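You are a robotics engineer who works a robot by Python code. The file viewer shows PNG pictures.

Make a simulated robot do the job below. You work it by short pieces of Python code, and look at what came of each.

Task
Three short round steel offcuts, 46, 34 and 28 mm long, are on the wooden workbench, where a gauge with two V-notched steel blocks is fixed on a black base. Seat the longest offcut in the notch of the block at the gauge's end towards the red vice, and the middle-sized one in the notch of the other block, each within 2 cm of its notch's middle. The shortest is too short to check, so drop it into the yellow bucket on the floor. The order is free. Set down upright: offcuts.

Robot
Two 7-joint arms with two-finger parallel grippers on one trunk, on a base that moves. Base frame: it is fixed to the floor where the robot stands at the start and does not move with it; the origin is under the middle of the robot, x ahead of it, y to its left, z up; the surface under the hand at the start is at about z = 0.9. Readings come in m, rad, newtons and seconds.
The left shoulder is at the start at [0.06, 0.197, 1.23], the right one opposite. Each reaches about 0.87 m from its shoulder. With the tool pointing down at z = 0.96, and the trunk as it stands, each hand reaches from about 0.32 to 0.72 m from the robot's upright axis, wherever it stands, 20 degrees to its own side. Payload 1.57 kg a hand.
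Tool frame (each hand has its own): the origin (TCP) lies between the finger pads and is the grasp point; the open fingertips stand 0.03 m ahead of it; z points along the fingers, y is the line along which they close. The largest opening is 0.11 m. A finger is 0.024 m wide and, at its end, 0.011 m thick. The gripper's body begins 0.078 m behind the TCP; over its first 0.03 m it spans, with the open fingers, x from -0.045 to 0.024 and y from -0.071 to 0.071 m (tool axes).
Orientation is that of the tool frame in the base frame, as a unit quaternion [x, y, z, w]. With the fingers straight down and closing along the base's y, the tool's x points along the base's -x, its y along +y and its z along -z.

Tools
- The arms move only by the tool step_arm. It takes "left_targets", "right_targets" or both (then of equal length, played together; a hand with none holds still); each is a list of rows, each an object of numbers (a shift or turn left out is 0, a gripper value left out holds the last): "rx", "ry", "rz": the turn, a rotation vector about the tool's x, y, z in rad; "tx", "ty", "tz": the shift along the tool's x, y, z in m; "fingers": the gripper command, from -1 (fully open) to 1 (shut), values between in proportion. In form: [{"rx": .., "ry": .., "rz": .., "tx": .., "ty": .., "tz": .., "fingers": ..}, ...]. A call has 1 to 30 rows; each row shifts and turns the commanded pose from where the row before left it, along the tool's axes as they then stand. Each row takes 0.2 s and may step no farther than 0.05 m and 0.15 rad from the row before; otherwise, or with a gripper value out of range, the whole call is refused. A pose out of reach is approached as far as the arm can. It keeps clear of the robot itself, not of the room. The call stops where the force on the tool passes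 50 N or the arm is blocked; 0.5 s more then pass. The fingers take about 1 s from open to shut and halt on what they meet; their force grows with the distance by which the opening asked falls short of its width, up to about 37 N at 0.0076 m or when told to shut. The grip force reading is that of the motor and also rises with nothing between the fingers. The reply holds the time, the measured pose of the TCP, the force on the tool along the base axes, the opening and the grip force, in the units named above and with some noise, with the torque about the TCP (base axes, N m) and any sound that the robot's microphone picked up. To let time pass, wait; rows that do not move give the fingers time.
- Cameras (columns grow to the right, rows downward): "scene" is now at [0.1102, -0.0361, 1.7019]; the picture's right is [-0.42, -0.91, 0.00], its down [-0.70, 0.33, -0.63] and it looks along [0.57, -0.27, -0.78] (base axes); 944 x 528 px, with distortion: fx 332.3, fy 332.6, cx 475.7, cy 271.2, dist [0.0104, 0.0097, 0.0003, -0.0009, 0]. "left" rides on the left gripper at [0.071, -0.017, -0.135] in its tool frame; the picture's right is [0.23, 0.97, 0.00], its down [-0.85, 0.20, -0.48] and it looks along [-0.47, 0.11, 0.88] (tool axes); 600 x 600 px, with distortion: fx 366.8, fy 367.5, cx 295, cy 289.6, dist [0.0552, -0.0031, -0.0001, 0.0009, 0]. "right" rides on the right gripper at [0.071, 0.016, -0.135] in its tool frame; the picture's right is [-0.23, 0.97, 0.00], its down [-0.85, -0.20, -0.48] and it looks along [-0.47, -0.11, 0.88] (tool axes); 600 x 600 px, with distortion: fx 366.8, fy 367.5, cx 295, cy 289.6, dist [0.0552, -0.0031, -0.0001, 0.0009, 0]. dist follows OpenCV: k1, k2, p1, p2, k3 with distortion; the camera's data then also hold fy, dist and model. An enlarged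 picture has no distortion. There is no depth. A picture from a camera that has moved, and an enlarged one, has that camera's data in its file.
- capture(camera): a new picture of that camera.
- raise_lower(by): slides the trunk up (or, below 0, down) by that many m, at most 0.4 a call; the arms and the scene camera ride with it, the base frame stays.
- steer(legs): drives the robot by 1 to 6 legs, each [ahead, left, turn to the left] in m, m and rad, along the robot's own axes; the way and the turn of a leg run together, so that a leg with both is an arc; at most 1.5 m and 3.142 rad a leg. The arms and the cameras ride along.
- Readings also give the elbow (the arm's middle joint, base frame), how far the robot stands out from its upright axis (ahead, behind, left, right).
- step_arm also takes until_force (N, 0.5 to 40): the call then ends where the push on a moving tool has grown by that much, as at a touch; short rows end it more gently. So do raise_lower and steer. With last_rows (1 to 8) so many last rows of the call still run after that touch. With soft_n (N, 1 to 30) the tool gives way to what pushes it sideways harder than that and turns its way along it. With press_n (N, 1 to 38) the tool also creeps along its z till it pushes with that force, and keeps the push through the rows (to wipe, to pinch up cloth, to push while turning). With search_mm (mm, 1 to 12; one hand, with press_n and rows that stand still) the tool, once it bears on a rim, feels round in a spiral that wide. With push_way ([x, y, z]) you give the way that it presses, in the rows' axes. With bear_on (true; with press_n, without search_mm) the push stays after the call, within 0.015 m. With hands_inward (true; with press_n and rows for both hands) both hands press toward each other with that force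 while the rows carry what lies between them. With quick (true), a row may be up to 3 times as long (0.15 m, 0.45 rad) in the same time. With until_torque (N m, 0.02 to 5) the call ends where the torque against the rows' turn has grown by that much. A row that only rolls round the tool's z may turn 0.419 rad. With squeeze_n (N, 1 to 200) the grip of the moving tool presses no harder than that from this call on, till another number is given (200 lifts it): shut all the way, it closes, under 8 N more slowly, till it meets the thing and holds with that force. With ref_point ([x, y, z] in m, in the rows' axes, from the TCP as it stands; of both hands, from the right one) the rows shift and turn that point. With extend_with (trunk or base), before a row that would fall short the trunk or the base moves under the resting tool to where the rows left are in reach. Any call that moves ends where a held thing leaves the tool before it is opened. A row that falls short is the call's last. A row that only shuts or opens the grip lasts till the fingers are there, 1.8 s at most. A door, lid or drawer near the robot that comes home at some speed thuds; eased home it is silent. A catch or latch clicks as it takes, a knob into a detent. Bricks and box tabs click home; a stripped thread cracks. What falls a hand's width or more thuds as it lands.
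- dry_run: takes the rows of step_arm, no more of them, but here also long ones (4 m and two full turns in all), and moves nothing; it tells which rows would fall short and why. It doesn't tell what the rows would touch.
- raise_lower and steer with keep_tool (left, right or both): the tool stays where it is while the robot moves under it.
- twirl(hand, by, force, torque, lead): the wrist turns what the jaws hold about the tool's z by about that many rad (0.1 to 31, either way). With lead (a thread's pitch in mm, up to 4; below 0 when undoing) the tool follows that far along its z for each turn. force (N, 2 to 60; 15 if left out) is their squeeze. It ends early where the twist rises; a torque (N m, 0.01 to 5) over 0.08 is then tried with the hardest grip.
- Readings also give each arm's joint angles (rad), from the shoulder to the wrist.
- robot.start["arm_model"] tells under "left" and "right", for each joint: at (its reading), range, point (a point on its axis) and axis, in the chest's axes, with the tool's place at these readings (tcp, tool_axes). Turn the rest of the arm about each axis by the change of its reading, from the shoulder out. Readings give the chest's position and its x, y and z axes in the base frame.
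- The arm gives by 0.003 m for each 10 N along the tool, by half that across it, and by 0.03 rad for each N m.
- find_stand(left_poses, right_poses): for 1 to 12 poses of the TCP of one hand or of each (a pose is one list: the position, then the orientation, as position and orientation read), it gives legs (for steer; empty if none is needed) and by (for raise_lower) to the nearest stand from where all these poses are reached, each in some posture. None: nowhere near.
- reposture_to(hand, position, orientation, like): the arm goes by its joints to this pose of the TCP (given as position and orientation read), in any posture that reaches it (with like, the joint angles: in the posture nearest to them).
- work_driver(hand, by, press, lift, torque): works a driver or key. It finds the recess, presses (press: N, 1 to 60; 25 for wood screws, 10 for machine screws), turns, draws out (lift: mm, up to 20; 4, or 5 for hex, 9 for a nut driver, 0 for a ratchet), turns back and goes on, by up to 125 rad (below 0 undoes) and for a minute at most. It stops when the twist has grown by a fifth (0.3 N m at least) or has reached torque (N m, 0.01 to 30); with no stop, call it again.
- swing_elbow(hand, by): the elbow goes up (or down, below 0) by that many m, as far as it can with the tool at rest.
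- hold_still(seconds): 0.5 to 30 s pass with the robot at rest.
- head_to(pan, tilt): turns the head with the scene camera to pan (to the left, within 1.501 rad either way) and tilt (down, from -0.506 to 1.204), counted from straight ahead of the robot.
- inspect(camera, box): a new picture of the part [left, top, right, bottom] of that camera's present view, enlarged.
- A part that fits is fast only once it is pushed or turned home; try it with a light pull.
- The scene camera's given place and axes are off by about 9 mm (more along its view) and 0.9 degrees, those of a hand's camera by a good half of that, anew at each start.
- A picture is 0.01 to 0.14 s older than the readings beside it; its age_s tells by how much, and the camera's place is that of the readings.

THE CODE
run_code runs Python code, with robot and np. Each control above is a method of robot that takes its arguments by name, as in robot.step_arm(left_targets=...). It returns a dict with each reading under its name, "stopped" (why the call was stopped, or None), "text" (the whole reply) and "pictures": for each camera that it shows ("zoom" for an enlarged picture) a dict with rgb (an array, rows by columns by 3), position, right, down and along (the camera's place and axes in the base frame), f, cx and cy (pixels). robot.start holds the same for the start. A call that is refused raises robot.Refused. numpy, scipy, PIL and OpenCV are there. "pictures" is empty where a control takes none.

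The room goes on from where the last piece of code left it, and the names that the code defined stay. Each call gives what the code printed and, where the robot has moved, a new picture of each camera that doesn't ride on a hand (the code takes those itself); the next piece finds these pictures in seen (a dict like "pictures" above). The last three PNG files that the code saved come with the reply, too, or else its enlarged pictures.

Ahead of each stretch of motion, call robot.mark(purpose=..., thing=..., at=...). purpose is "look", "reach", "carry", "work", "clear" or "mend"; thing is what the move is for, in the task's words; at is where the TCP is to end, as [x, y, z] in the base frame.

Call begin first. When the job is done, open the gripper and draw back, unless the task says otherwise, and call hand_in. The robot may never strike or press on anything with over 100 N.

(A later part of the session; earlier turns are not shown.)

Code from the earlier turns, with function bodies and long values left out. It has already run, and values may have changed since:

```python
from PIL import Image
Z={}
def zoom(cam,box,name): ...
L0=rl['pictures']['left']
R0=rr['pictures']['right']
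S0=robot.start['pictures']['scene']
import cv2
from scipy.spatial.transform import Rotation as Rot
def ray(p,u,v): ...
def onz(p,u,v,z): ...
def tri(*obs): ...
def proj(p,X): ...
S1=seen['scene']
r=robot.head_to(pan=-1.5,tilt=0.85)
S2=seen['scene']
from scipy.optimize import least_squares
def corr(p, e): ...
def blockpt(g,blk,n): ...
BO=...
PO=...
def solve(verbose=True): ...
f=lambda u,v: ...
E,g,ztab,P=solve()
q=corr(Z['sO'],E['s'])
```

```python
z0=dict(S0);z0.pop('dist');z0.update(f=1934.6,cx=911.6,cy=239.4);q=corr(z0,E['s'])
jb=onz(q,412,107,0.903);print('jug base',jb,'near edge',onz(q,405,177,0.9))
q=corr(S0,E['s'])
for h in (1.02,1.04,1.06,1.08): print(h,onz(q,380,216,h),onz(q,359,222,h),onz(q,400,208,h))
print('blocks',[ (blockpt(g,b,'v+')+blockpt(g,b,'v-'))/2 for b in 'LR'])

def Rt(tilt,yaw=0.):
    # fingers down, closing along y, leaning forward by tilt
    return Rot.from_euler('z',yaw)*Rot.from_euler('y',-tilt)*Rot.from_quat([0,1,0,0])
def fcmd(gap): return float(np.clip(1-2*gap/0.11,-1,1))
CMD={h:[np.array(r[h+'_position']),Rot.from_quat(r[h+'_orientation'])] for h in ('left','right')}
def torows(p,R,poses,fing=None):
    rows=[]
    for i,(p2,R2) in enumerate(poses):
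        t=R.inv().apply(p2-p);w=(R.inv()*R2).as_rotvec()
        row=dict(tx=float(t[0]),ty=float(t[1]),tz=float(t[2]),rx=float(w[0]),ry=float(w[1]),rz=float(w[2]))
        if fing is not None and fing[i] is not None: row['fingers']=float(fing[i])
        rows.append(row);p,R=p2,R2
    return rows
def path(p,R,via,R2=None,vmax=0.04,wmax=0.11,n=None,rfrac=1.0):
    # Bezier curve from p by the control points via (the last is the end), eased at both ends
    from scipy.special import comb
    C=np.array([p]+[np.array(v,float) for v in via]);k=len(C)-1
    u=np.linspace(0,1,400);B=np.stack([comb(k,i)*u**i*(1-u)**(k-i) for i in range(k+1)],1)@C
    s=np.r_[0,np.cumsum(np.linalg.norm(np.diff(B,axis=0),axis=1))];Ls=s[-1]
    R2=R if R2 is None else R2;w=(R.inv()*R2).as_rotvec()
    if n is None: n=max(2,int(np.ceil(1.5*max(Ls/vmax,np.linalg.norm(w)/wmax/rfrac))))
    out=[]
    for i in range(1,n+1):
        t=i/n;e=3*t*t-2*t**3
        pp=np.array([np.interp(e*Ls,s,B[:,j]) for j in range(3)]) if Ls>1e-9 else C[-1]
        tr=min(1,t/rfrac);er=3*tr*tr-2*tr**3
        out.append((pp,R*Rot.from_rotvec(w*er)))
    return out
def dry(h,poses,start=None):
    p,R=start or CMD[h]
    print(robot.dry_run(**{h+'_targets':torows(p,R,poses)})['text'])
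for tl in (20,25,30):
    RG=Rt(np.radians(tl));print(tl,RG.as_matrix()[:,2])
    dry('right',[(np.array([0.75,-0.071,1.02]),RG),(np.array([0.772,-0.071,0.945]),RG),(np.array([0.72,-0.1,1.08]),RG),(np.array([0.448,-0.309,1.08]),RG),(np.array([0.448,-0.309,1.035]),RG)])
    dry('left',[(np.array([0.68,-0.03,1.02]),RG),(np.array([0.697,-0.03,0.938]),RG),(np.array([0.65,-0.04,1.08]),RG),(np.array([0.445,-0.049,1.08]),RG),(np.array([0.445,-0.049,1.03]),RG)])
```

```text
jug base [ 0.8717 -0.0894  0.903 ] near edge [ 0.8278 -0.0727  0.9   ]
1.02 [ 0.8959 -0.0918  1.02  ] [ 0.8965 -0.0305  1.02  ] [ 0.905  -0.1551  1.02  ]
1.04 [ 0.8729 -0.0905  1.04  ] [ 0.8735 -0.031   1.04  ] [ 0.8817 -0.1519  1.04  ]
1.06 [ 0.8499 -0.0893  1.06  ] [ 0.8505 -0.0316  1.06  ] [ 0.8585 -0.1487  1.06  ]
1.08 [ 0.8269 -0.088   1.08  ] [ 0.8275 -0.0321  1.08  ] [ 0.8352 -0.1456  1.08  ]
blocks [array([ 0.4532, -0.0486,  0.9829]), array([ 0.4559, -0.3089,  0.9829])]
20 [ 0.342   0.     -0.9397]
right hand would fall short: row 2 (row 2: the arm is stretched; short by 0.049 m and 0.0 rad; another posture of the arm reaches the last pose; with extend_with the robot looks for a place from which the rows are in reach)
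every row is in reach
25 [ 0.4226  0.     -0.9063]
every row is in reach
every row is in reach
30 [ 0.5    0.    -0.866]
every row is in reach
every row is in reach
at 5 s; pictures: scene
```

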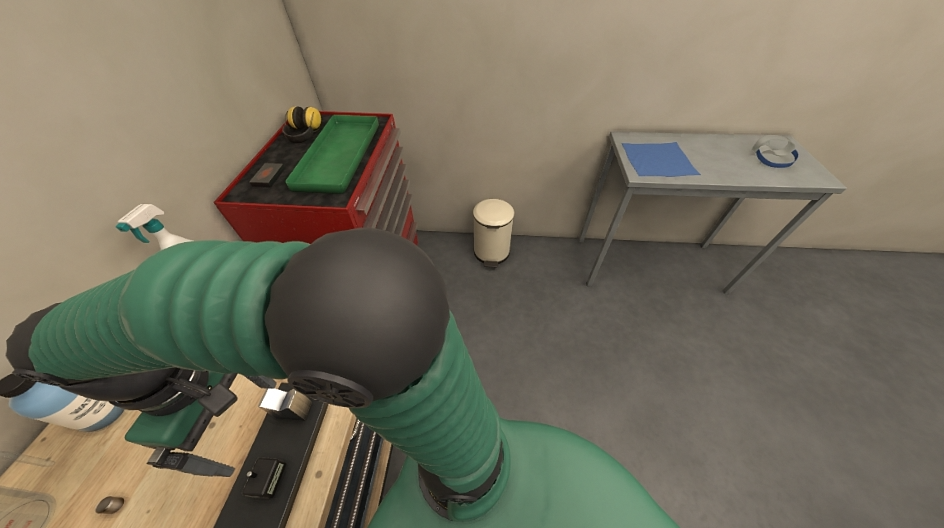

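```python
RG=Rt(np.radians(30)); ZT=RG.as_matrix()[:,2]
def show(r,h):
    print('t',r['clock'],'stopped',r['stopped'],h,'p',r[h+'_position'],'q',r[h+'_orientation'],'F',r[h+'_contact_force'],'T',r[h+'_wrist_torque'],'gap',r[h+'_finger_gap'],'grip',r[h+'_grip_force'],'chest z',r['chest position'][2])
def run(h,poses,fing=None,**kw):
    p,R=CMD[h]
    if fing is not None and np.isscalar(fing): fing=[fing]*len(poses)
    r=robot.step_arm(**{h+'_targets':torows(p,R,poses,fing)},**kw)
    if r['stopped']: CMD[h]=[np.array(r[h+'_position']),Rot.from_quat(r[h+'_orientation'])]
    else: CMD[h]=[poses[-1][0],poses[-1][1]]
    show(r,h); 
    print(' err',np.array(r[h+'_position'])-poses[-1][0],(Rot.from_quat(r[h+'_orientation'])*poses[-1][1].inv()).as_rotvec())
    return r
G=np.array([P['long'][0]-0.006,P['long'][1],0.940]); pre=G-0.07*ZT
poses=path(*CMD['right'],[[0.55,-0.12,1.18],pre-0.10*ZT,pre],RG,rfrac=0.85)
print(len(poses));dry('right',poses)
robot.mark(purpose='reach',thing='longest offcut',at=list(G))
r=run('right',poses,list(np.linspace(-1,fcmd(0.06),len(poses))))
print(r['text'])
Z['R1']=robot.capture(camera='right')['pictures']['right'];Image.fromarray(Z['R1']['rgb']).save('a.png')
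```

```text
17
every row is in reach
t 9.4 stopped None right p [0.7368, -0.0702, 1.0028] q [0.001, 0.965, -0.002, 0.262] F [0.6, 0.1, -1.4] T [0.03, 0.01, 0.0] gap 0.0598 grip 0.1 chest z 1.2293
 err [-0.0026  0.0005  0.0022] [-0.0033 -0.0066 -0.003 ]
clock: 9.4
left_position: [0.5794, 0.1341, 1.2045]
left_orientation: [0.0, 1.0, 0.0, -0.001]
left_contact_force: [-0.2, -0.5, 0.7]
left_wrist_torque: [-0.01, 0.0, -0.03]
left_finger_gap: 0.1102
left_grip_force: 0.1
left_joint angles: [-0.101, 0.62, 0.033, 1.11, -0.021, 1.412, 0.133]
left_elbow: [0.2695, 0.1727, 1.4631]
right_position: [0.7368, -0.0702, 1.0028]
right_orientation: [0.001, 0.965, -0.002, 0.262]
right_contact_force: [0.6, 0.1, -1.4]
right_wrist_torque: [0.03, 0.01, 0.0]
right_finger_gap: 0.0598
right_grip_force: 0.1
right_joint angles: [-0.281, 1.052, -0.103, 1.094, -0.089, 0.483, 0.323]
right_elbow: [0.3367, -0.1194, 1.3535]
right joints allow a turn about the tool's z of: [2.094, -3.84]
trunk travel left (down, up): [-0.725, 0.265]
robot x, y, heading: [0.0007, 0.0005, 0.001]
stands out: [0.764, 0.289, 0.271, 0.28]
chest position: [0.0031, 0.0003, 1.2293]
chest axes: [[1.0, 0.0, -0.003], [0.0, 1.0, -0.0003], [0.003, 0.0003, 1.0]]
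head pan, tilt: [-1.499, 0.85]
at 9 s; pictures: scene, a.png
```

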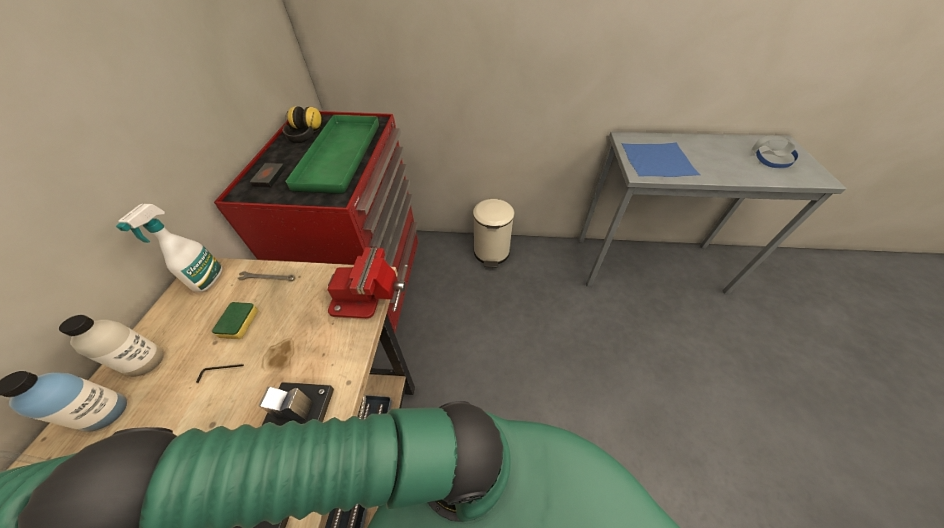

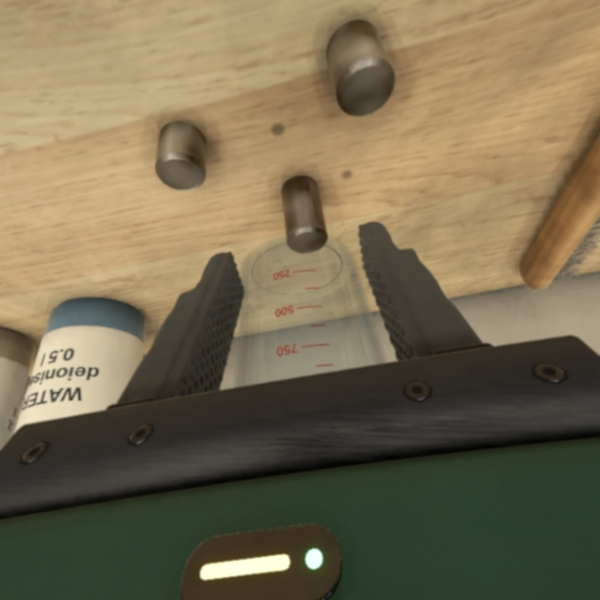

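```python
zoom('right',[250,110,400,260],'a');Z['r1a']=Z['a']
zoom('right',[140,105,240,205],'b');Z['r1b']=Z['b']
zoom('right',[305,10,415,120],'c');Z['r1c']=Z['c']
for k in ('r1a','r1b','r1c'):
    q=corr(Z[k],E['r']);print(k,{n:proj(q,P[n])[0].round(0) for n in ('long','mid','short','K1','K2')})
```

```text
a (600, 600, 3) 1472.8 180.5 714.2
b (600, 600, 3) 2224.7 929.5 1103.7
c (600, 600, 3) 2031.1 -52.8 1511.0
r1a {'long': array([217., 539.]), 'mid': array([438., -48.]), 'short': array([-290.,  274.]), 'K1': array([374., 275.]), 'K2': array([ 98., 101.])}
r1b {'long': array([985., 839.]), 'mid': array([1318.,  -47.]), 'short': array([219., 439.]), 'K1': array([1222.,  441.]), 'K2': array([805., 178.])}
r1c {'long': array([  -2., 1270.]), 'mid': array([302., 460.]), 'short': array([-702.,  904.]), 'K1': array([214., 906.]), 'K2': array([-167.,  666.])}
at 9 s; pictures: a.png, b.png, c.png
```

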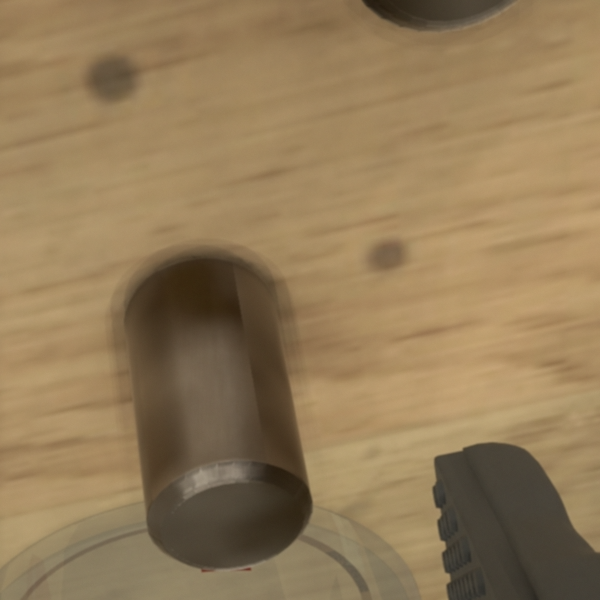

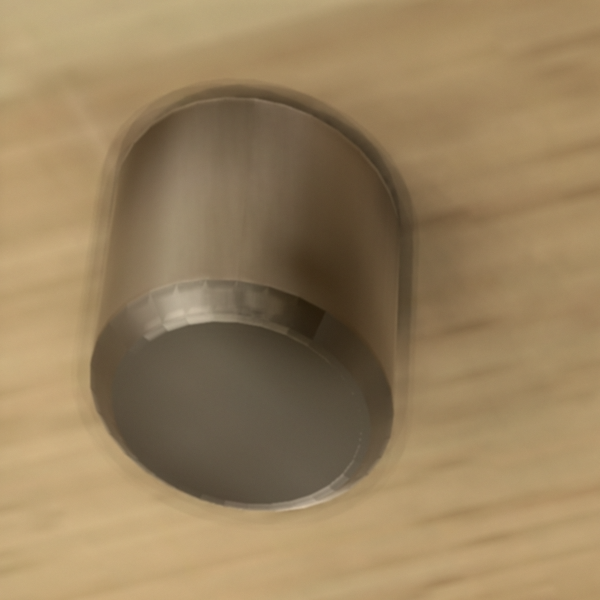

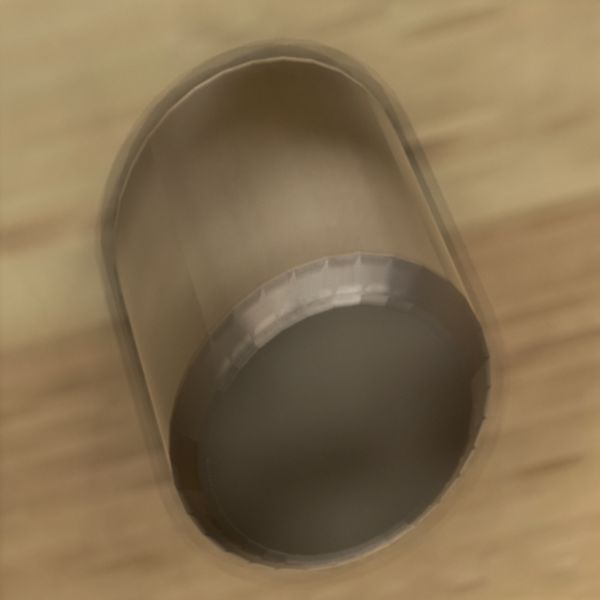

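```python
PO['long'][1].append(('r1a','r',230,524,3));PO['short'][1].append(('r1b','r',241,413,4));PO['mid'][1].append(('r1c','r',337,429,4))
PO['K1'][1].append(('r1a','r',387,255,3));PO['K2'][1].append(('r1a','r',112,78,3))
E,g,ztab,P=solve()
def cyl(base,L,R=None,rad=0.0125,ch=0.0015):
    t=np.linspace(0,2*np.pi,49);out=[]
    for rr_,h in ((rad-ch,0),(rad,ch),(rad,L-ch),(rad-ch,L)):
        X=np.stack([rr_*np.cos(t),rr_*np.sin(t),np.full_like(t,h)],1)
        out.append(base+(R.apply(X) if R is not None else X))
    return out
def overlay(k,cam,curves,col=(0,255,0)):
    q=corr(Z[k],E[cam]);im=np.ascontiguousarray(Z[k]['rgb']).copy()
    for c_ in curves: cv2.polylines(im,[np.round(proj(q,c_)*16).astype(np.int32)],False,col,1,cv2.LINE_AA,4)
    return im
Image.fromarray(np.hstack([overlay('r1a','r',cyl(P['long']-[0,0,.046],.046)),overlay('r1b','r',cyl(P['short']-[0,0,.028],.028)),overlay('r1c','r',cyl(P['mid']-[0,0,.034],.034))])).save('a.png')
```

```text
cost 28.0736132686449
[('sL', np.float64(3.1)), ('rL', np.float64(2.9)), ('sR', np.float64(2.0)), ('rR', np.float64(3.7)), ('s2R', np.float64(1.8)), ('K1', 'sO', array([0.7, 1.7])), ('K1', 's1O', array([-1.1,  0.9])), ('K1', 'r1a', array([0.4, 1.9])), ('K2', 'sO', array([1.8, 2. ])), ('K2', 's1O', array([-0.7, -0.2])), ('K2', 'r1a', array([0.2, 1.3])), ('K3', 'sO', array([1.3, 0.2])), ('K3', 's2O', array([-1. ,  0.3])), ('K3', 's2G', array([0.6, 0. ])), ('K4', 's2G', array([ 0.9, -0. ])), ('K4', 'R0', array([0.4, 0.4])), ('long', 'sO', array([ 0.1, -0.4])), ('long', 's1O', array([0.8, 0.7])), ('long', 'r1a', array([ 1. , -0.7])), ('mid', 'sO', array([-1.6,  0.9])), ('mid', 's1O', array([ 0.9, -1.7])), ('mid', 'r1c', array([-1.7, -0.6])), ('short', 'sO', array([0.4, 0.9])), ('short', 's2O', array([-1.9, -0.4])), ('short',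 'lO', array([-0.4, -0.6])), ('short', 'r1b', array([-0.8, -0.8])), ('c1', 'S0', array([ 0.3, -0.1])), ('c1', 'lC', array([0.3, 0.1])), ('c2', 'S0', array([0.2, 0.3])), ('c2', 'lC', array([0.1, 0.3])), ('c3', 'S0', array([-0.4,  0. ])), ('c3', 'lC', array([-0.6, -0.2])), ('K5', 'S0', array([ 0.4, -0.1])), ('K5', 'lC', array([0.5, 0.1])), ('K6', 'S0', array([ 0.1, -0. ])), ('K6', 'lC', array([0.3, 0.1]))]
{'s': array([ 0.0067, -0.0068,  0.0167, -0.0283, -0.0098, -0.0061]), 'l': array([ 0.0012,  0.    , -0.0001, -0.0003,  0.0016,  0.0004]), 'r': array([-0.0034, -0.0018,  0.004 , -0.0003, -0.0002, -0.0114])}
g [ 0.4572 -0.1781  0.0135  0.2615  0.0392  0.0317  0.0054  1.0035  0.9784
  0.9207] 
sd [0.0017 0.0014 0.002  0.0012 0.0003 0.0002 0.0002 0.0023 0.0024 0.0026]
table 0.8959639082608366 0.0018016531241288962
K1 [ 0.7814 -0.0366  0.8959] [0.0022 0.0014 0.0019]
K2 [ 0.7383 -0.0721  0.896 ] [0.0019 0.0014 0.0019]
K3 [ 0.6661 -0.1183  0.896 ] [0.0017 0.0015 0.0019]
K4 [ 0.3679 -0.1963  0.896 ] [0.0013 0.0014 0.0019]
long [ 0.7829 -0.0683  0.942 ] [0.0023 0.0015 0.0018]
mid [ 0.7072 -0.0289  0.93  ] [0.0018 0.0013 0.0018]
short [ 0.7306 -0.1243  0.9238] [0.0018 0.0017 0.0018]
c1 [0.7477 0.194  0.896 ] [0.0024 0.0014 0.0019]
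c2 [0.6419 0.193  0.896 ] [0.002  0.0013 0.0019]
c3 [0.6402 0.3427 0.896 ] [0.0023 0.0015 0.0019]
K5 [0.7749 0.2377 0.896 ] [0.0026 0.0015 0.0019]
K6 [0.5799 0.2672 0.896 ] [0.0021 0.0014 0.0019]
at 9 s; pictures: a.png
```

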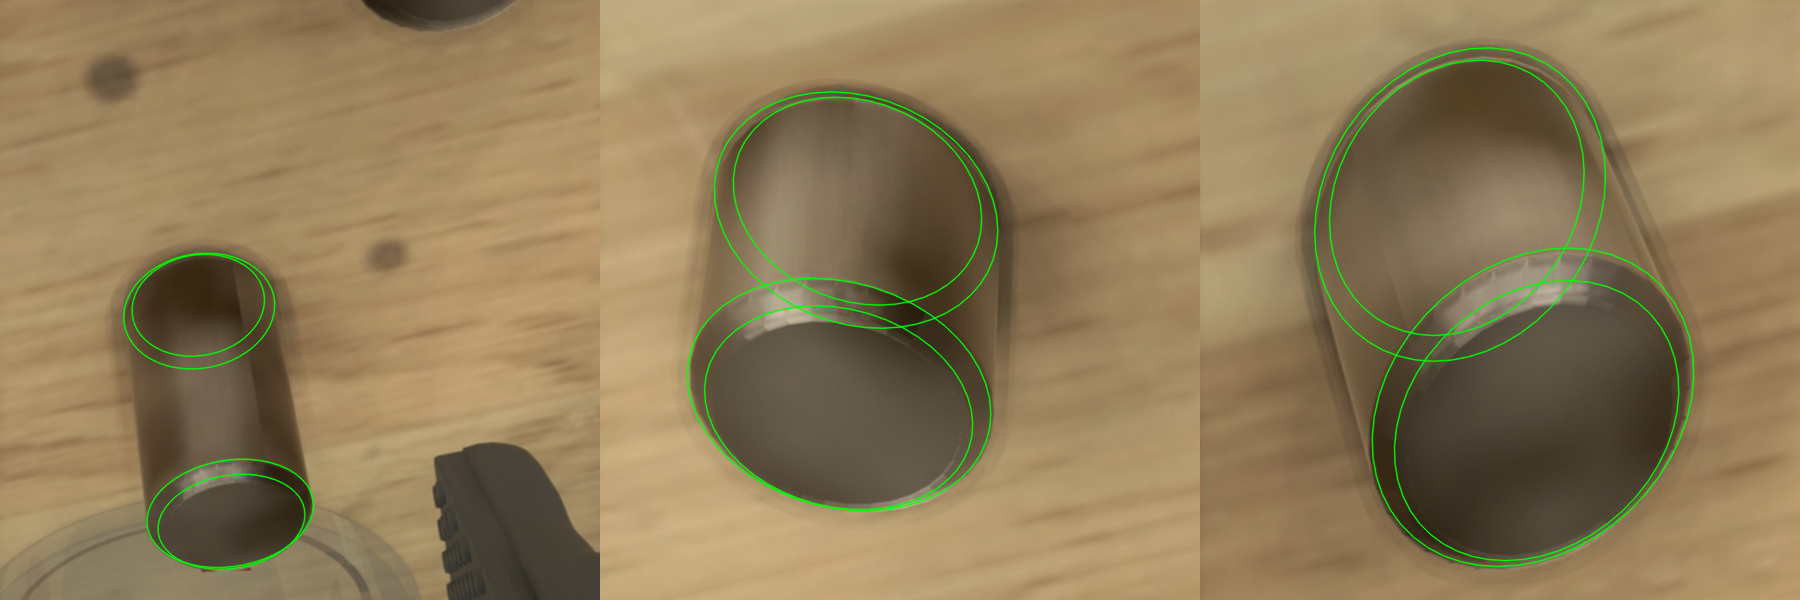

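```python
zoom('right',[200,200,400,320],'a');Z['r1f']=Z['a']
pr=np.array(r['right_position']);Rr=Rot.from_quat(r['right_orientation'])
q=corr(Z['r1f'],E['r'])
for sy in (-1,1): print(proj(q,pr+Rr.apply([0.012,sy*0.0299,0.03])),proj(q,pr+Rr.apply([0.008,sy*0.0299,0.03])))
```

```text
a (600, 600, 3) 1105.2 285.2 388.4
[[101.1535 269.3772]] [[108.63   292.3858]]
[[481.9822 189.6714]] [[485.5499 214.4585]]
at 9 s; pictures: a.png
```

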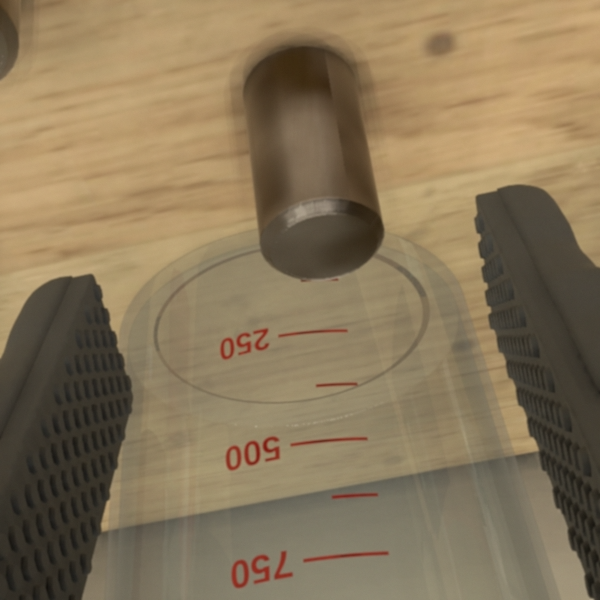

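```python
FO=[('r1f','r',pr,Rr,0.0598,(93,275),(477,195))]
def solve(verbose=True):
    names=list(PO)
    x0=np.concatenate([np.zeros(18),[0.455,-0.2,0,0.3,0.039,0.032,0.005,1.02,0.998,0.946],[0.92]]+[onz(Z[PO[n][1][0][0]],*PO[n][1][0][2:4],0.92+(PO[n][0] or 0)) for n in names]+[[0.012,0,0.03]])
    def res(x,lab=None):
        E={'s':x[0:6],'l':x[6:12],'r':x[12:18]};g=x[18:28];zt=x[28];out=[]
        out+=list(E['s']/np.array([.005,.005,.01,.012,.012,.012]))
        for k in 'lr': out+=list(E[k]/np.array([.0025,.0025,.004,.005,.005,.005]))
        for pic,cam,blk,d in BO:
            q=corr(Z[pic],E[cam]); rr_=(proj(q,np.array([blockpt(g,blk,n) for n in d]))-np.array(list(d.values())))
            out+=list(rr_.ravel()/3)
            if lab is not None: lab.append((pic,float(np.abs(rr_).max().round(1))))
        for i,n in enumerate(names):
            X=x[29+3*i:32+3*i];h,obs=PO[n]
            if h is not None: out.append((X[2]-zt-h)/0.0005)
            for pic,cam,u,v,sg in obs:
                e=proj(corr(Z[pic],E[cam]),X)[0]-[u,v]; out+=list(e/sg)
                if lab is not None and np.abs(e/sg).max()>1.2: lab.append((n,pic,e.round(1)))
        fx,fy,fz=x[-3:];out+=[(fx-0.0115)/0.001,fy/0.001,(fz-0.03)/0.001]
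        for pic,cam,p_,R_,gap,a_,b_ in FO:
            e=proj(corr(Z[pic],E[cam]),np.array([p_+R_.apply([fx,s_*(gap/2+fy),fz]) for s_ in (-1,1)]))-np.array([a_,b_]);out+=list(e.ravel()/2)
            if lab is not None: lab.append((pic,e.ravel().round(1)))
        return np.array(out)
    s=least_squares(res,x0,x_scale=0.01); x=s.x; cov=np.linalg.inv(s.jac.T@s.jac); sd=np.sqrt(np.diag(cov))
    lab=[];res(x,lab)
    E={'s':x[0:6],'l':x[6:12],'r':x[12:18]};g=x[18:28];P={n:x[29+3*i:32+3*i] for i,n in enumerate(names)}
    if verbose:
        print('cost',s.cost);print(lab);print(E);print('g',g,'\nsd',sd[18:28]);print('table',x[28],sd[28],'finger',x[-3:])
        for i,n in enumerate(names):
            if n in('long','mid','short'): print(n,P[n],sd[29+3*i:32+3*i])
        print('notches',[ (blockpt(g,b,'v+')+blockpt(g,b,'v-'))/2 for b in 'LR'])
    return E,g,x[28],P
E,g,ztab,P=solve()
```

```text
cost 24.053872225103987
[('sL', 3.0), ('rL', 2.9), ('sR', 1.9), ('rR', 3.7), ('s2R', 1.8), ('r1f', array([ 0.3, -0.2,  0.1,  0.1]))]
{'s': array([ 0.0069, -0.0067,  0.0171, -0.0287, -0.011 , -0.0071]), 'l': array([ 0.0017, -0.0002, -0.0004,  0.0003,  0.0028, -0.0004]), 'r': array([-0.0023, -0.0022,  0.0033, -0.0005, -0.0006, -0.0125])}
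g [ 0.4565 -0.1772  0.0147  0.2609  0.039   0.0317  0.0054  1.0047  0.9796
  0.9221] 
sd [0.0012 0.0005 0.0012 0.0008 0.0002 0.0002 0.0002 0.0017 0.0018 0.0019]
table 0.8966384301560524 0.0015053664056138944 finger [0.0116 0.0004 0.0299]
long [ 0.7818 -0.0671  0.9426] [0.0018 0.0005 0.0016]
mid [ 0.7063 -0.0278  0.9307] [0.0013 0.0004 0.0015]
short [ 0.7298 -0.123   0.9245] [0.0014 0.0006 0.0015]
notches [array([ 0.4546, -0.0468,  0.9796]), array([ 0.4584, -0.3076,  0.9796])]
at 9 s; pictures: none, as the robot has not moved
```

```python
G=np.array([P['long'][0]-0.006,P['long'][1],0.937])
robot.mark(purpose='reach',thing='longest offcut',at=list(G))
poses=path(*CMD['right'],[G-0.03*ZT,G],RG,n=5)
r=run('right',poses)
e=np.array(r['right_position'])-G
if not r['stopped'] and abs(e[1])<0.0015 and np.linalg.norm(e)<0.006:
    r=run('right',[tuple(CMD['right'])],[1.0],squeeze_n=25)
    print(r['text'])
Z['R2']=robot.capture(camera='right')['pictures']['right'];Image.fromarray(Z['R2']['rgb']).save('a.png')
```

```text
t 10.8 stopped None right p [0.776, -0.0667, 0.9407] q [0.002, 0.966, -0.002, 0.26] F [-1.1, -0.3, -0.7] T [0.03, -0.03, 0.03] gap 0.0598 grip 0.0 chest z 1.2294
 err [0.0002 0.0004 0.0037] [-0.0028 -0.0022 -0.0049]
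t 12.6 stopped None right p [0.7761, -0.0669, 0.9407] q [0.002, 0.966, -0.002, 0.26] F [0.2, -0.7, -0.6] T [0.0, -0.04, 0.01] gap 0.0245 grip 21.7 chest z 1.2293
 err [0.0003 0.0002 0.0037] [-0.0028 -0.0022 -0.0049]
clock: 12.6
left_position: [0.5795, 0.1342, 1.2044]
left_orientation: [0.0, 1.0, 0.0, -0.001]
left_contact_force: [-0.8, 0.5, -0.1]
left_mean force: [-0.11, 0.01, 0.06]
left_wrist_torque: [0.03, 0.01, 0.0]
left_finger_gap: 0.1102
left_grip_force: 0.0
left_joint angles: [-0.101, 0.618, 0.033, 1.112, -0.021, 1.412, 0.133]
left_elbow: [0.27, 0.1734, 1.4658]
right_position: [0.7761, -0.0669, 0.9407]
right_orientation: [0.002, 0.966, -0.002, 0.26]
right_contact_force: [0.2, -0.7, -0.6]
right_mean force: [-0.09, 0.1, 0.09]
right_wrist_torque: [0.0, -0.04, 0.01]
right_finger_gap: 0.0245
right_grip_force: 21.7
right_joint angles: [-0.248, 1.361, -0.087, 0.675, -0.079, 0.593, 0.309]
right_elbow: [0.3641, -0.122, 1.2601]
right joints allow a turn about the tool's z of: [2.967, -3.491]
trunk travel left (down, up): [-0.725, 0.265]
robot x, y, heading: [0.0007, 0.0005, 0.001]
stands out: [0.801, 0.289, 0.271, 0.278]
chest position: [0.0034, 0.0003, 1.2293]
chest axes: [[1.0, 0.0, -0.0033], [0.0, 1.0, -0.0003], [0.0033, 0.0003, 1.0]]
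head pan, tilt: [-1.499, 0.85]
at 13 s; pictures: scene, a.png
```

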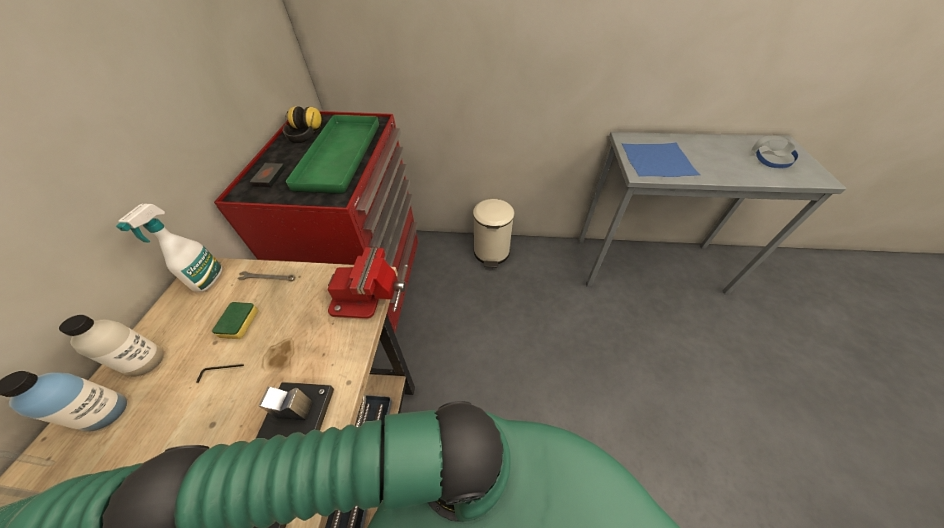

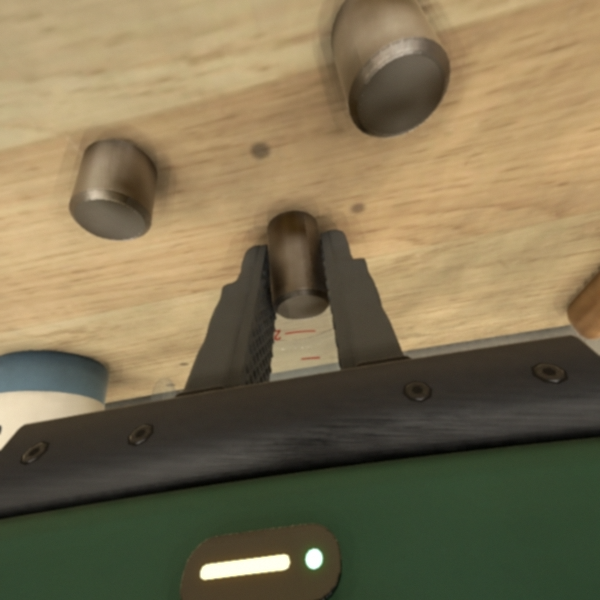

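```python
rg=r
zoom('right',[235,195,365,325],'a');Z['r2a']=Z['a']
zoom('right',[55,130,175,250],'b');Z['r2b']=Z['b']
zoom('right',[240,0,460,220],'c');Z['r2c']=Z['c']
Image.fromarray(overlay('r2a','r',cyl(P['long']-[0,0,.046],.046,ch=.002))).save('a.png')
for k in ('r2a','r2b','r2c'):
    q=corr(Z[k],E['r']);print(k,{n:proj(q,P[n])[0].round(0) for n in ('long','mid','short','K1','K2')})
```

```text
a (600, 600, 3) 1697.0 277.2 435.8
b (600, 600, 3) 1861.0 1196.1 796.1
c (600, 600, 3) 1011.9 151.1 780.6
r2a {'long': array([315., 506.]), 'mid': array([ 749., -463.]), 'short': array([-571.,  108.]), 'K1': array([564.,  53.]), 'K2': array([ 112., -212.])}
r2b {'long': array([1238.,  873.]), 'mid': array([1714., -189.]), 'short': array([265., 436.]), 'K1': array([1510.,  376.]), 'K2': array([1015.,   86.])}
r2c {'long': array([174., 822.]), 'mid': array([433., 245.]), 'short': array([-355.,  585.]), 'K1': array([322., 552.]), 'K2': array([ 53., 395.])}
at 13 s; pictures: b.png, c.png, a.png
```

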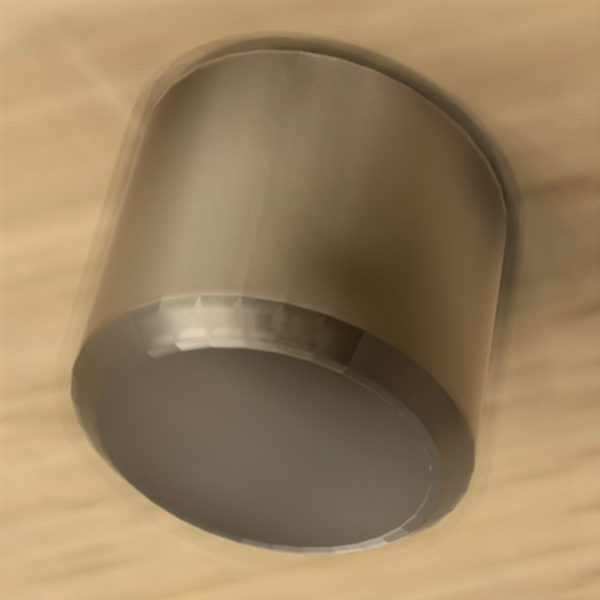

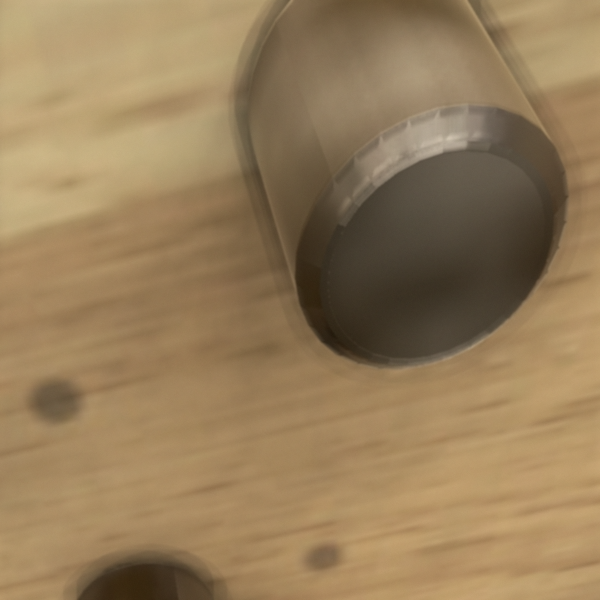

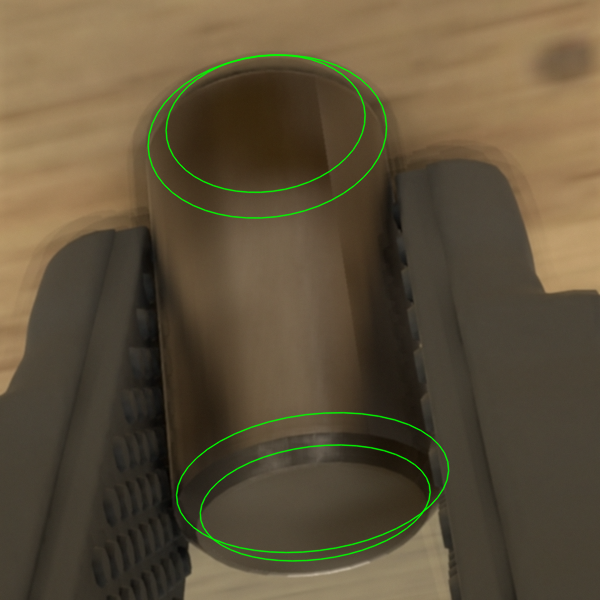

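```python
PO['short'][1].append(('r2b','r',265,447,4));PO['mid'][1].append(('r2c','r',438,255,3))
PO['K1'][1].append(('r2c','r',324,556,2));PO['K2'][1].append(('r2c','r',56,401,2))
E,g,ztab,P=solve()
q=corr(Z['r2a'],E['r']);top=onz(q,307,516,ztab+0.046);print('held top',top)
pg=np.array(rg['right_position']);Rg=Rot.from_quat(rg['right_orientation'])
base_t=Rg.inv().apply(top-[0,0,0.046]-pg);axis_t=Rg.inv().apply([0,0,1]);print('base in tool',base_t,axis_t)
N={b:(blockpt(g,b,'v+')+blockpt(g,b,'v-'))/2 for b in 'LR'}
RP=Rt(np.radians(30),g[2])
fin=N['R']+[0,0,0.0115]-RP.apply(base_t);hov=fin+[0,0,0.028];print(fin,hov)
CMD['right']=[pg,Rg]
poses=path(pg,Rg,[pg+[-0.02,0,0.14],[0.60,-0.2,1.13],hov+[0,0,0.07],hov],RP,vmax=0.038)
print(len(poses),np.array([p_ for p_,_ in poses]));dry('right',poses)
robot.mark(purpose='carry',thing='longest offcut',at=list(fin))
r=run('right',poses)
Z['R3']=robot.capture(camera='right')['pictures']['right'];Image.fromarray(Z['R3']['rgb']).save('a.png')
```

```text
cost 28.765451629020923
[('sL', 3.1), ('rL', 3.2), ('sR', 1.9), ('rR', 3.9), ('s2R', 1.7), ('K2', 'r1a', array([1.9, 3.8])), ('r1f', array([ 0.3, -0. ,  0.2,  0.3]))]
{'s': array([ 0.0065, -0.0067,  0.0171, -0.0286, -0.0109, -0.0074]), 'l': array([ 0.0018, -0.0002, -0.0004,  0.0003,  0.0029, -0.0003]), 'r': array([-0.0026, -0.0035,  0.0036, -0.0045,  0.0005, -0.0121])}
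g [ 0.457  -0.1771  0.015   0.2611  0.0391  0.0317  0.0054  1.0039  0.979
  0.9215] 
sd [0.0011 0.0005 0.0012 0.0008 0.0002 0.0002 0.0002 0.0015 0.0016 0.0017]
table 0.8966587329639031 0.0012326852351180846 finger [0.0121 0.0003 0.0301]
long [ 0.7816 -0.067   0.9426] [0.0015 0.0004 0.0013]
mid [ 0.7063 -0.0278  0.9307] [0.0011 0.0003 0.0013]
short [ 0.7296 -0.1229  0.9246] [0.0011 0.0005 0.0012]
notches [array([ 0.455 , -0.0466,  0.979 ]), array([ 0.4589, -0.3077,  0.979 ])]
held top [ 0.7819 -0.068   0.9427]
base in tool [ 0.017  -0.0009  0.041 ] [-0.5019 -0.0028 -0.8649]
[ 0.4532 -0.3068  1.0345] [ 0.4532 -0.3068  1.0625]
20 [[ 0.7756 -0.0669  0.9443]
 [ 0.7736 -0.0674  0.9544]
 [ 0.7693 -0.0692  0.97  ]
 [ 0.7615 -0.0737  0.9895]
 [ 0.7492 -0.0817  1.0108]
 [ 0.7323 -0.0937  1.032 ]
 [ 0.7112 -0.1093  1.0515]
 [ 0.687  -0.1278  1.0685]
 [ 0.6604 -0.1482  1.0827]
 [ 0.6324 -0.1699  1.094 ]
 [ 0.6038 -0.1921  1.1023]
 [ 0.5753 -0.2141  1.1078]
 [ 0.5478 -0.2353  1.1104]
 [ 0.5218 -0.2552  1.11  ]
 [ 0.4984 -0.273   1.1064]
 [ 0.4784 -0.2881  1.0993]
 [ 0.4636 -0.2992  1.0887]
 [ 0.4555 -0.3051  1.076 ]
 [ 0.4533 -0.3067  1.0661]
 [ 0.4532 -0.3068  1.0625]]
every row is in reach
t 17.8 stopped None right p [0.4533, -0.3088, 1.0601] q [-0.008, 0.966, 0.003, 0.257] F [-0.1, -0.4, -1.4] T [-0.01, 0.0, -0.01] gap 0.0245 grip 21.7 chest z 1.2289
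 err [ 0.0001 -0.002  -0.0024] [0.0016 0.0036 0.002 ]
at 18 s; pictures: scene, a.png
```

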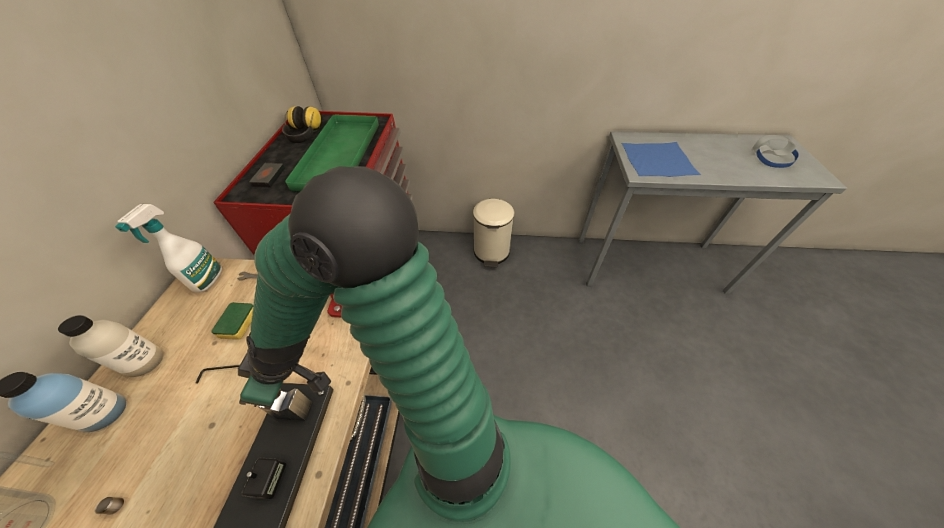

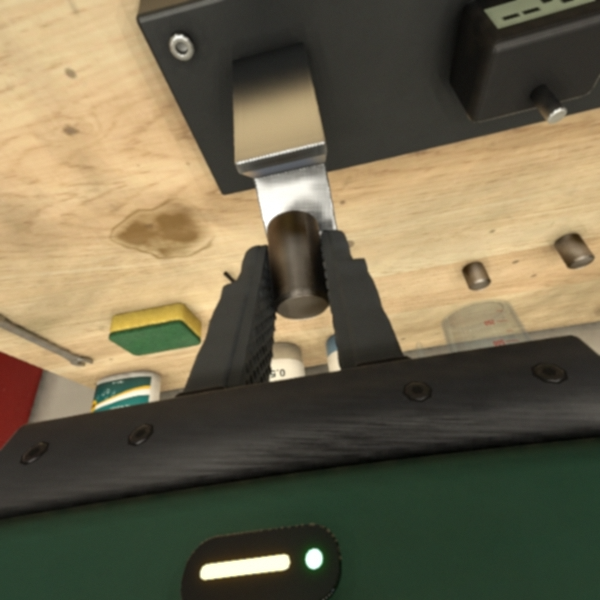

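```python
r3=r
def blockcurves(g,b):
    B=lambda n:blockpt(g,b,n)
    cs=[np.array([B(n+s) for n in ('b','nt','ni','v','fi','ft','fb')]) for s in '+-']
    cs+=[np.array([B(n+'+'),B(n+'-')]) for n in ('b','nt','ni','v','fi','ft')]
    return cs
zoom('right',[215,35,365,185],'a');Z['r3a']=Z['a']
zoom('right',[235,130,365,260],'b');Z['r3b']=Z['b']
zoom('right',[235,195,365,325],'c');Z['r3c']=Z['c']
q=corr(Z['r3a'],E['r']);print({n:proj(q,blockpt(g,'R',n))[0].round(0) for n in ('b+','b-','nt+','nt-','ni+','ni-')})
q=corr(Z['r3b'],E['r']);print({n:proj(q,blockpt(g,'R',n))[0].round(0) for n in ('nt+','nt-','ni+','ni-','fi+','fi-','v+','v-')})
q=corr(Z['R3'],E['r']);print({n:proj(q,P[n])[0].round(0) for n in ('mid','short')})
```

```text
a (600, 600, 3) 1476.8 320.0 1007.9
b (600, 600, 3) 1697.0 277.2 732.8
c (600, 600, 3) 1697.0 277.2 435.8
{'b+': array([346.,  28.]), 'b-': array([ 69., 101.]), 'nt+': array([433., 413.]), 'nt-': array([ 80., 496.]), 'ni+': array([439., 455.]), 'ni-': array([ 96., 534.])}
{'nt+': array([407.,  50.]), 'nt-': array([  1., 145.]), 'ni+': array([414.,  97.]), 'ni-': array([ 20., 188.]), 'fi+': array([467., 452.]), 'fi-': array([155., 517.]), 'v+': array([411., 143.]), 'v-': array([ 85., 217.])}
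{'mid': array([583., 261.]), 'short': array([481., 283.])}
at 18 s; pictures: a.png, b.png, c.png
```

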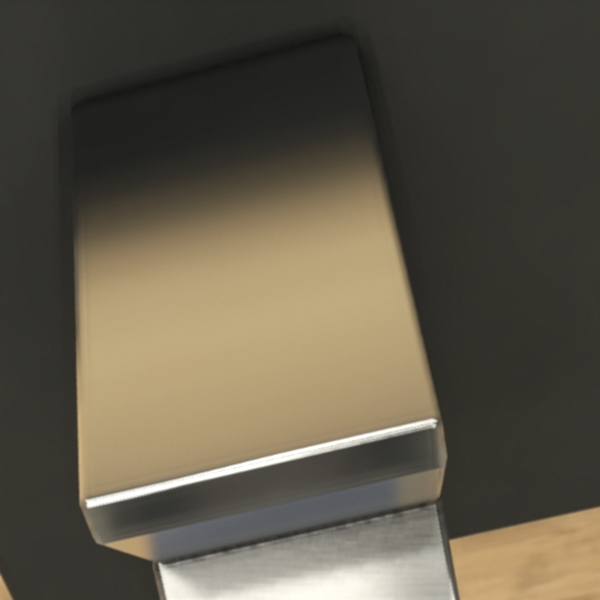

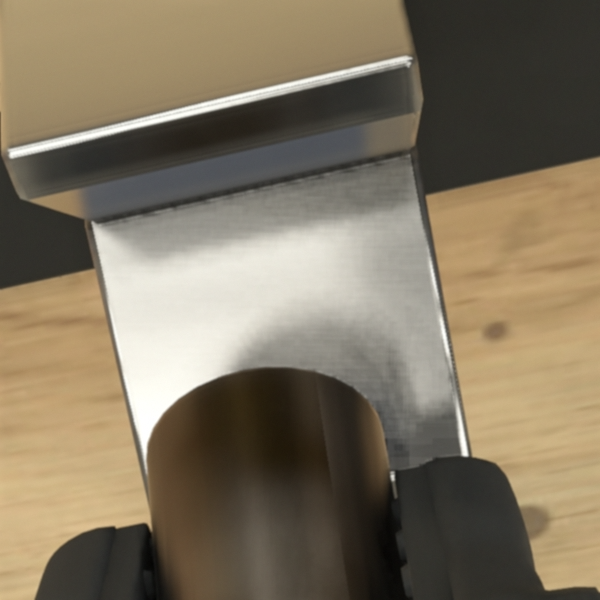

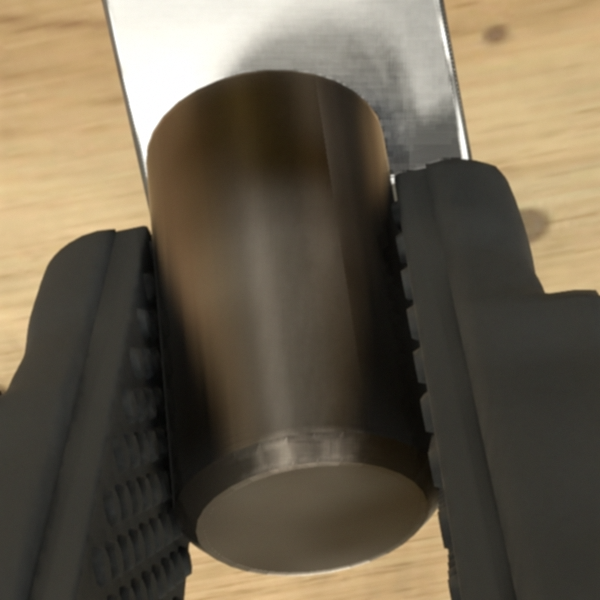

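```python
BO.append(('r3a','r','R',{'b+':(351,32),'b-':(73,104),'nt+':(440,419),'nt-':(81,503),'ni+':(446,465),'ni-':(98,545)}))
BO.append(('r3b','r','R',{'v+':(414,151),'v-':(88,223),'fi+':(468,458)}))
E,g,ztab,P=solve()
from scipy.spatial import cKDTree
def fitcyl(k,cam,base0,L,pts,ch=None,prior_tilt=0.01,fixz=None):
    q=corr(Z[k],E[cam]);t=np.linspace(0,2*np.pi,2000)
    def rings(x):
        R=Rot.from_rotvec([x[3],x[4],0]);c=x[5]
        return [x[:3]+R.apply(np.stack([a*np.cos(t),a*np.sin(t),np.full_like(t,h)],1)) for a,h in((.01245-c,0),(.01245,c),(.01245,L-c),(.01245-c,L))]
    def res(x):
        rs=rings(x);o=[]
        for i,pp in pts.items():
            uv=proj(q,rs[i]);pp=np.array(pp,float);d,j=cKDTree(uv).query(pp);j=np.clip(j,1,len(t)-2)
            tg=uv[j+1]-uv[j-1];tg/=np.linalg.norm(tg,axis=1)[:,None];dd=pp-uv[j]
            o+=list((dd[:,0]*tg[:,1]-dd[:,1]*tg[:,0])/2)
        o+=[x[3]/prior_tilt,x[4]/prior_tilt,(x[5]-0.002)/0.0003]
        return np.array(o)
    s=least_squares(res,np.r_[base0,0,0,0.002],x_scale=[.001]*3+[.01,.01,.001],diff_step=None)
    print('fit',s.x,'sd',np.sqrt(np.diag(np.linalg.inv(s.jac.T@s.jac))),'cost',s.cost)
    return s.x,rings(s.x)
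p3=np.array(r3['right_position']);R3=Rot.from_quat(r3['right_orientation'])
print('expected base',p3+R3.apply(base_t))
x,rs=fitcyl('r3c','r',p3+R3.apply(base_t),0.046,{1:[(148,160),(160,125),(195,93),(240,73),(275,70),(320,77),(360,97),(383,135)],2:[(230,447),(290,430),(330,429),(390,440)],3:[(197,530),(230,488),(290,467),(330,464),(390,474),(425,505),(400,553),(340,571),(290,573),(240,565)]})
Image.fromarray(np.hstack([overlay('r3c','r',rs),overlay('r3b','r',blockcurves(g,'R'))])).save('a.png')
```

```text
cost 33.50327965633164
[('sL', 2.6), ('rL', 3.1), ('sR', 2.2), ('rR', 3.5), ('s2R', 1.7), ('r3a', 3.1), ('r3b', 3.3), ('K2', 'r1a', array([1.8, 4.1])), ('r1f', array([-0.3,  0.1, -0.5,  0.5]))]
{'s': array([ 0.0069, -0.0066,  0.0172, -0.0288, -0.0113, -0.0072]), 'l': array([ 0.0018, -0.0005, -0.0007,  0.0006,  0.0028,  0.0002]), 'r': array([-0.0026, -0.0035,  0.0025, -0.0043,  0.001 , -0.0123])}
g [ 0.456  -0.1769  0.0151  0.2606  0.0391  0.0316  0.0055  1.0056  0.9806
  0.9232] 
sd [0.0005 0.0003 0.0012 0.0004 0.0002 0.0001 0.0002 0.0007 0.0007 0.0008]
table 0.8972930561732305 0.0010173285209880325 finger [0.0122 0.0005 0.0303]
long [ 0.7806 -0.0668  0.9432] [0.0011 0.0004 0.0011]
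mid [ 0.7053 -0.0277  0.9314] [0.0007 0.0003 0.0011]
short [ 0.7287 -0.1226  0.9252] [0.0006 0.0004 0.001 ]
notches [array([ 0.4541, -0.0466,  0.9806]), array([ 0.458 , -0.3072,  0.9806])]
expected base [ 0.4589 -0.3096  1.016 ]
fit [ 0.4581 -0.3092  1.0189  0.0082 -0.0034  0.0021] sd [0.0004 0.0001 0.0003 0.0033 0.0043 0.0001] cost 13.145909391272845
at 18 s; pictures: a.png
```

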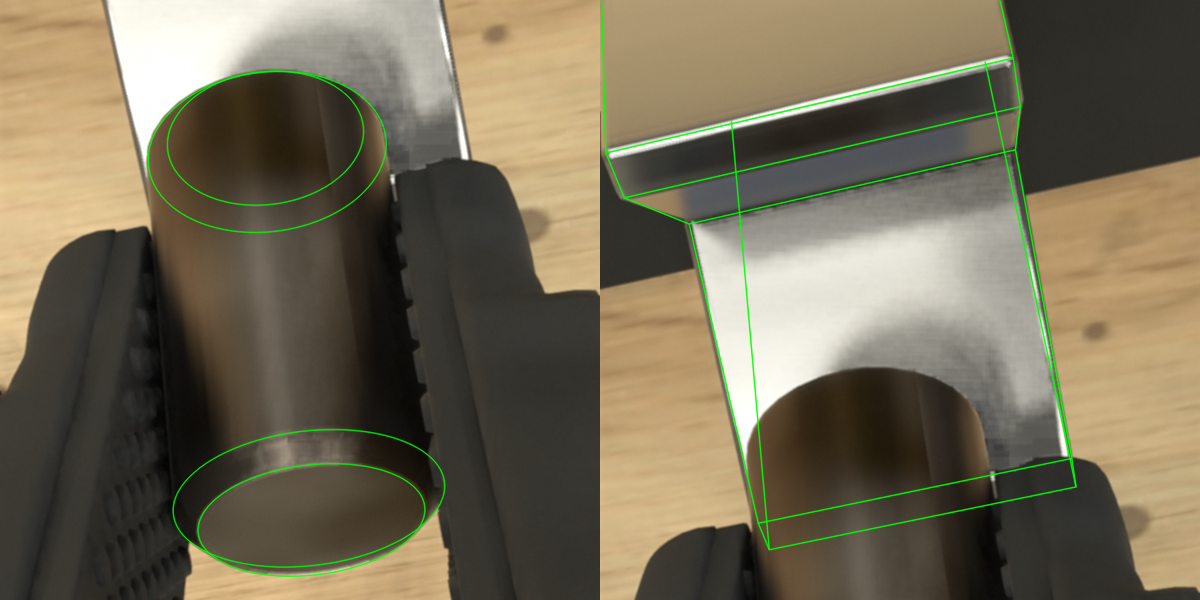

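```python
N={b:(blockpt(g,b,'v+')+blockpt(g,b,'v-'))/2 for b in 'LR'}
baseL_t=R3.inv().apply(x[:3]-p3);print(baseL_t)
CMD['right']=[p3,R3]
R4=Rot.from_rotvec([-0.003,0,0])*R3
d0=np.array([N['R'][0]-0.4583,N['R'][1]-x[1],0])
dz=np.cumsum([.003,.005,.005,.004,.003,.002,.001]+[.0007]*13)
poses=[(p3+d0*min(1,(i+1)/4)-[0,0,z_],R3*Rot.from_rotvec((R3.inv()*R4).as_rotvec()*min(1,(i+1)/4))) for i,z_ in enumerate(dz)]
robot.mark(purpose='carry',thing='longest offcut',at=list(p3+d0-[0,0,0.027]))
r=run('right',poses,until_force=2.0);print(r['text'])
r4=r;p4=np.array(r['right_position']);R4=Rot.from_quat(r['right_orientation'])
print('base now',p4+R4.apply(baseL_t),'notch',N['R'],'tool y',R4.as_matrix()[:,1])
zoom('right',[225,170,385,330],'a');Z['r4a']=Z['a']
zoom('right',[215,130,385,300],'b');Z['r4b']=Z['b']
```

```text
[ 0.0163 -0.0006  0.0381]
t 21.0 stopped stopped in row 13 (right hand): the force on the tool changed by as much as was asked; the commanded pose now lies on the row's line, as far along as the tool got right p [0.4522, -0.3071, 1.0354] q [-0.008, 0.966, 0.002, 0.257] F [-0.3, -0.2, -1.4] T [-0.01, 0.02, -0.01] gap 0.0245 grip 21.4 chest z 1.2289
 err [-0.0008 -0.0004  0.0074] [ 0.0011 -0.     -0.0005]
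clock: 21.0
left_position: [0.5802, 0.1334, 1.2034]
left_orientation: [0.0, 1.0, 0.001, -0.001]
left_contact_force: [-0.6, -0.2, -0.6]
left_wrist_torque: [-0.03, 0.02, 0.03]
left_finger_gap: 0.1102
left_grip_force: 0.1
left_joint angles: [-0.101, 0.623, 0.033, 1.105, -0.021, 1.414, 0.131]
left_elbow: [0.2688, 0.1772, 1.4594]
right_position: [0.4522, -0.3071, 1.0354]
right_orientation: [-0.008, 0.966, 0.002, 0.257]
right_contact_force: [-0.3, -0.2, -1.4]
right_wrist_torque: [-0.01, 0.02, -0.01]
right_finger_gap: 0.0245
right_grip_force: 21.4
right_joint angles: [1.011, 0.393, 0.674, 2.4, 0.415, -0.058, -0.871]
right_elbow: [0.1567, -0.3066, 1.507]
right joints allow a turn about the tool's z of: [5.236, -3.84]
trunk travel left (down, up): [-0.725, 0.265]
robot x, y, heading: [0.0007, 0.0005, 0.001]
stands out: [0.625, 0.29, 0.27, 0.376]
chest position: [0.0025, -0.0011, 1.2289]
chest axes: [[1.0, 0.0, -0.0022], [0.0, 1.0, 0.001], [0.0022, -0.001, 1.0]]
head pan, tilt: [-1.499, 0.85]
stopped in row 13 (right hand): the force on the tool changed by as much as was asked; the commanded pose now lies on the row's line, as far along as the tool got
base now [ 0.457  -0.3076  0.9942] notch [ 0.458  -0.3072  0.9806] tool y [-0.0165  0.9999 -0.0002]
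a (600, 600, 3) 1380.6 262.7 447.4
b (600, 600, 3) 1298.5 282.5 560.6
at 21 s; pictures: scene, a.png, b.png
```

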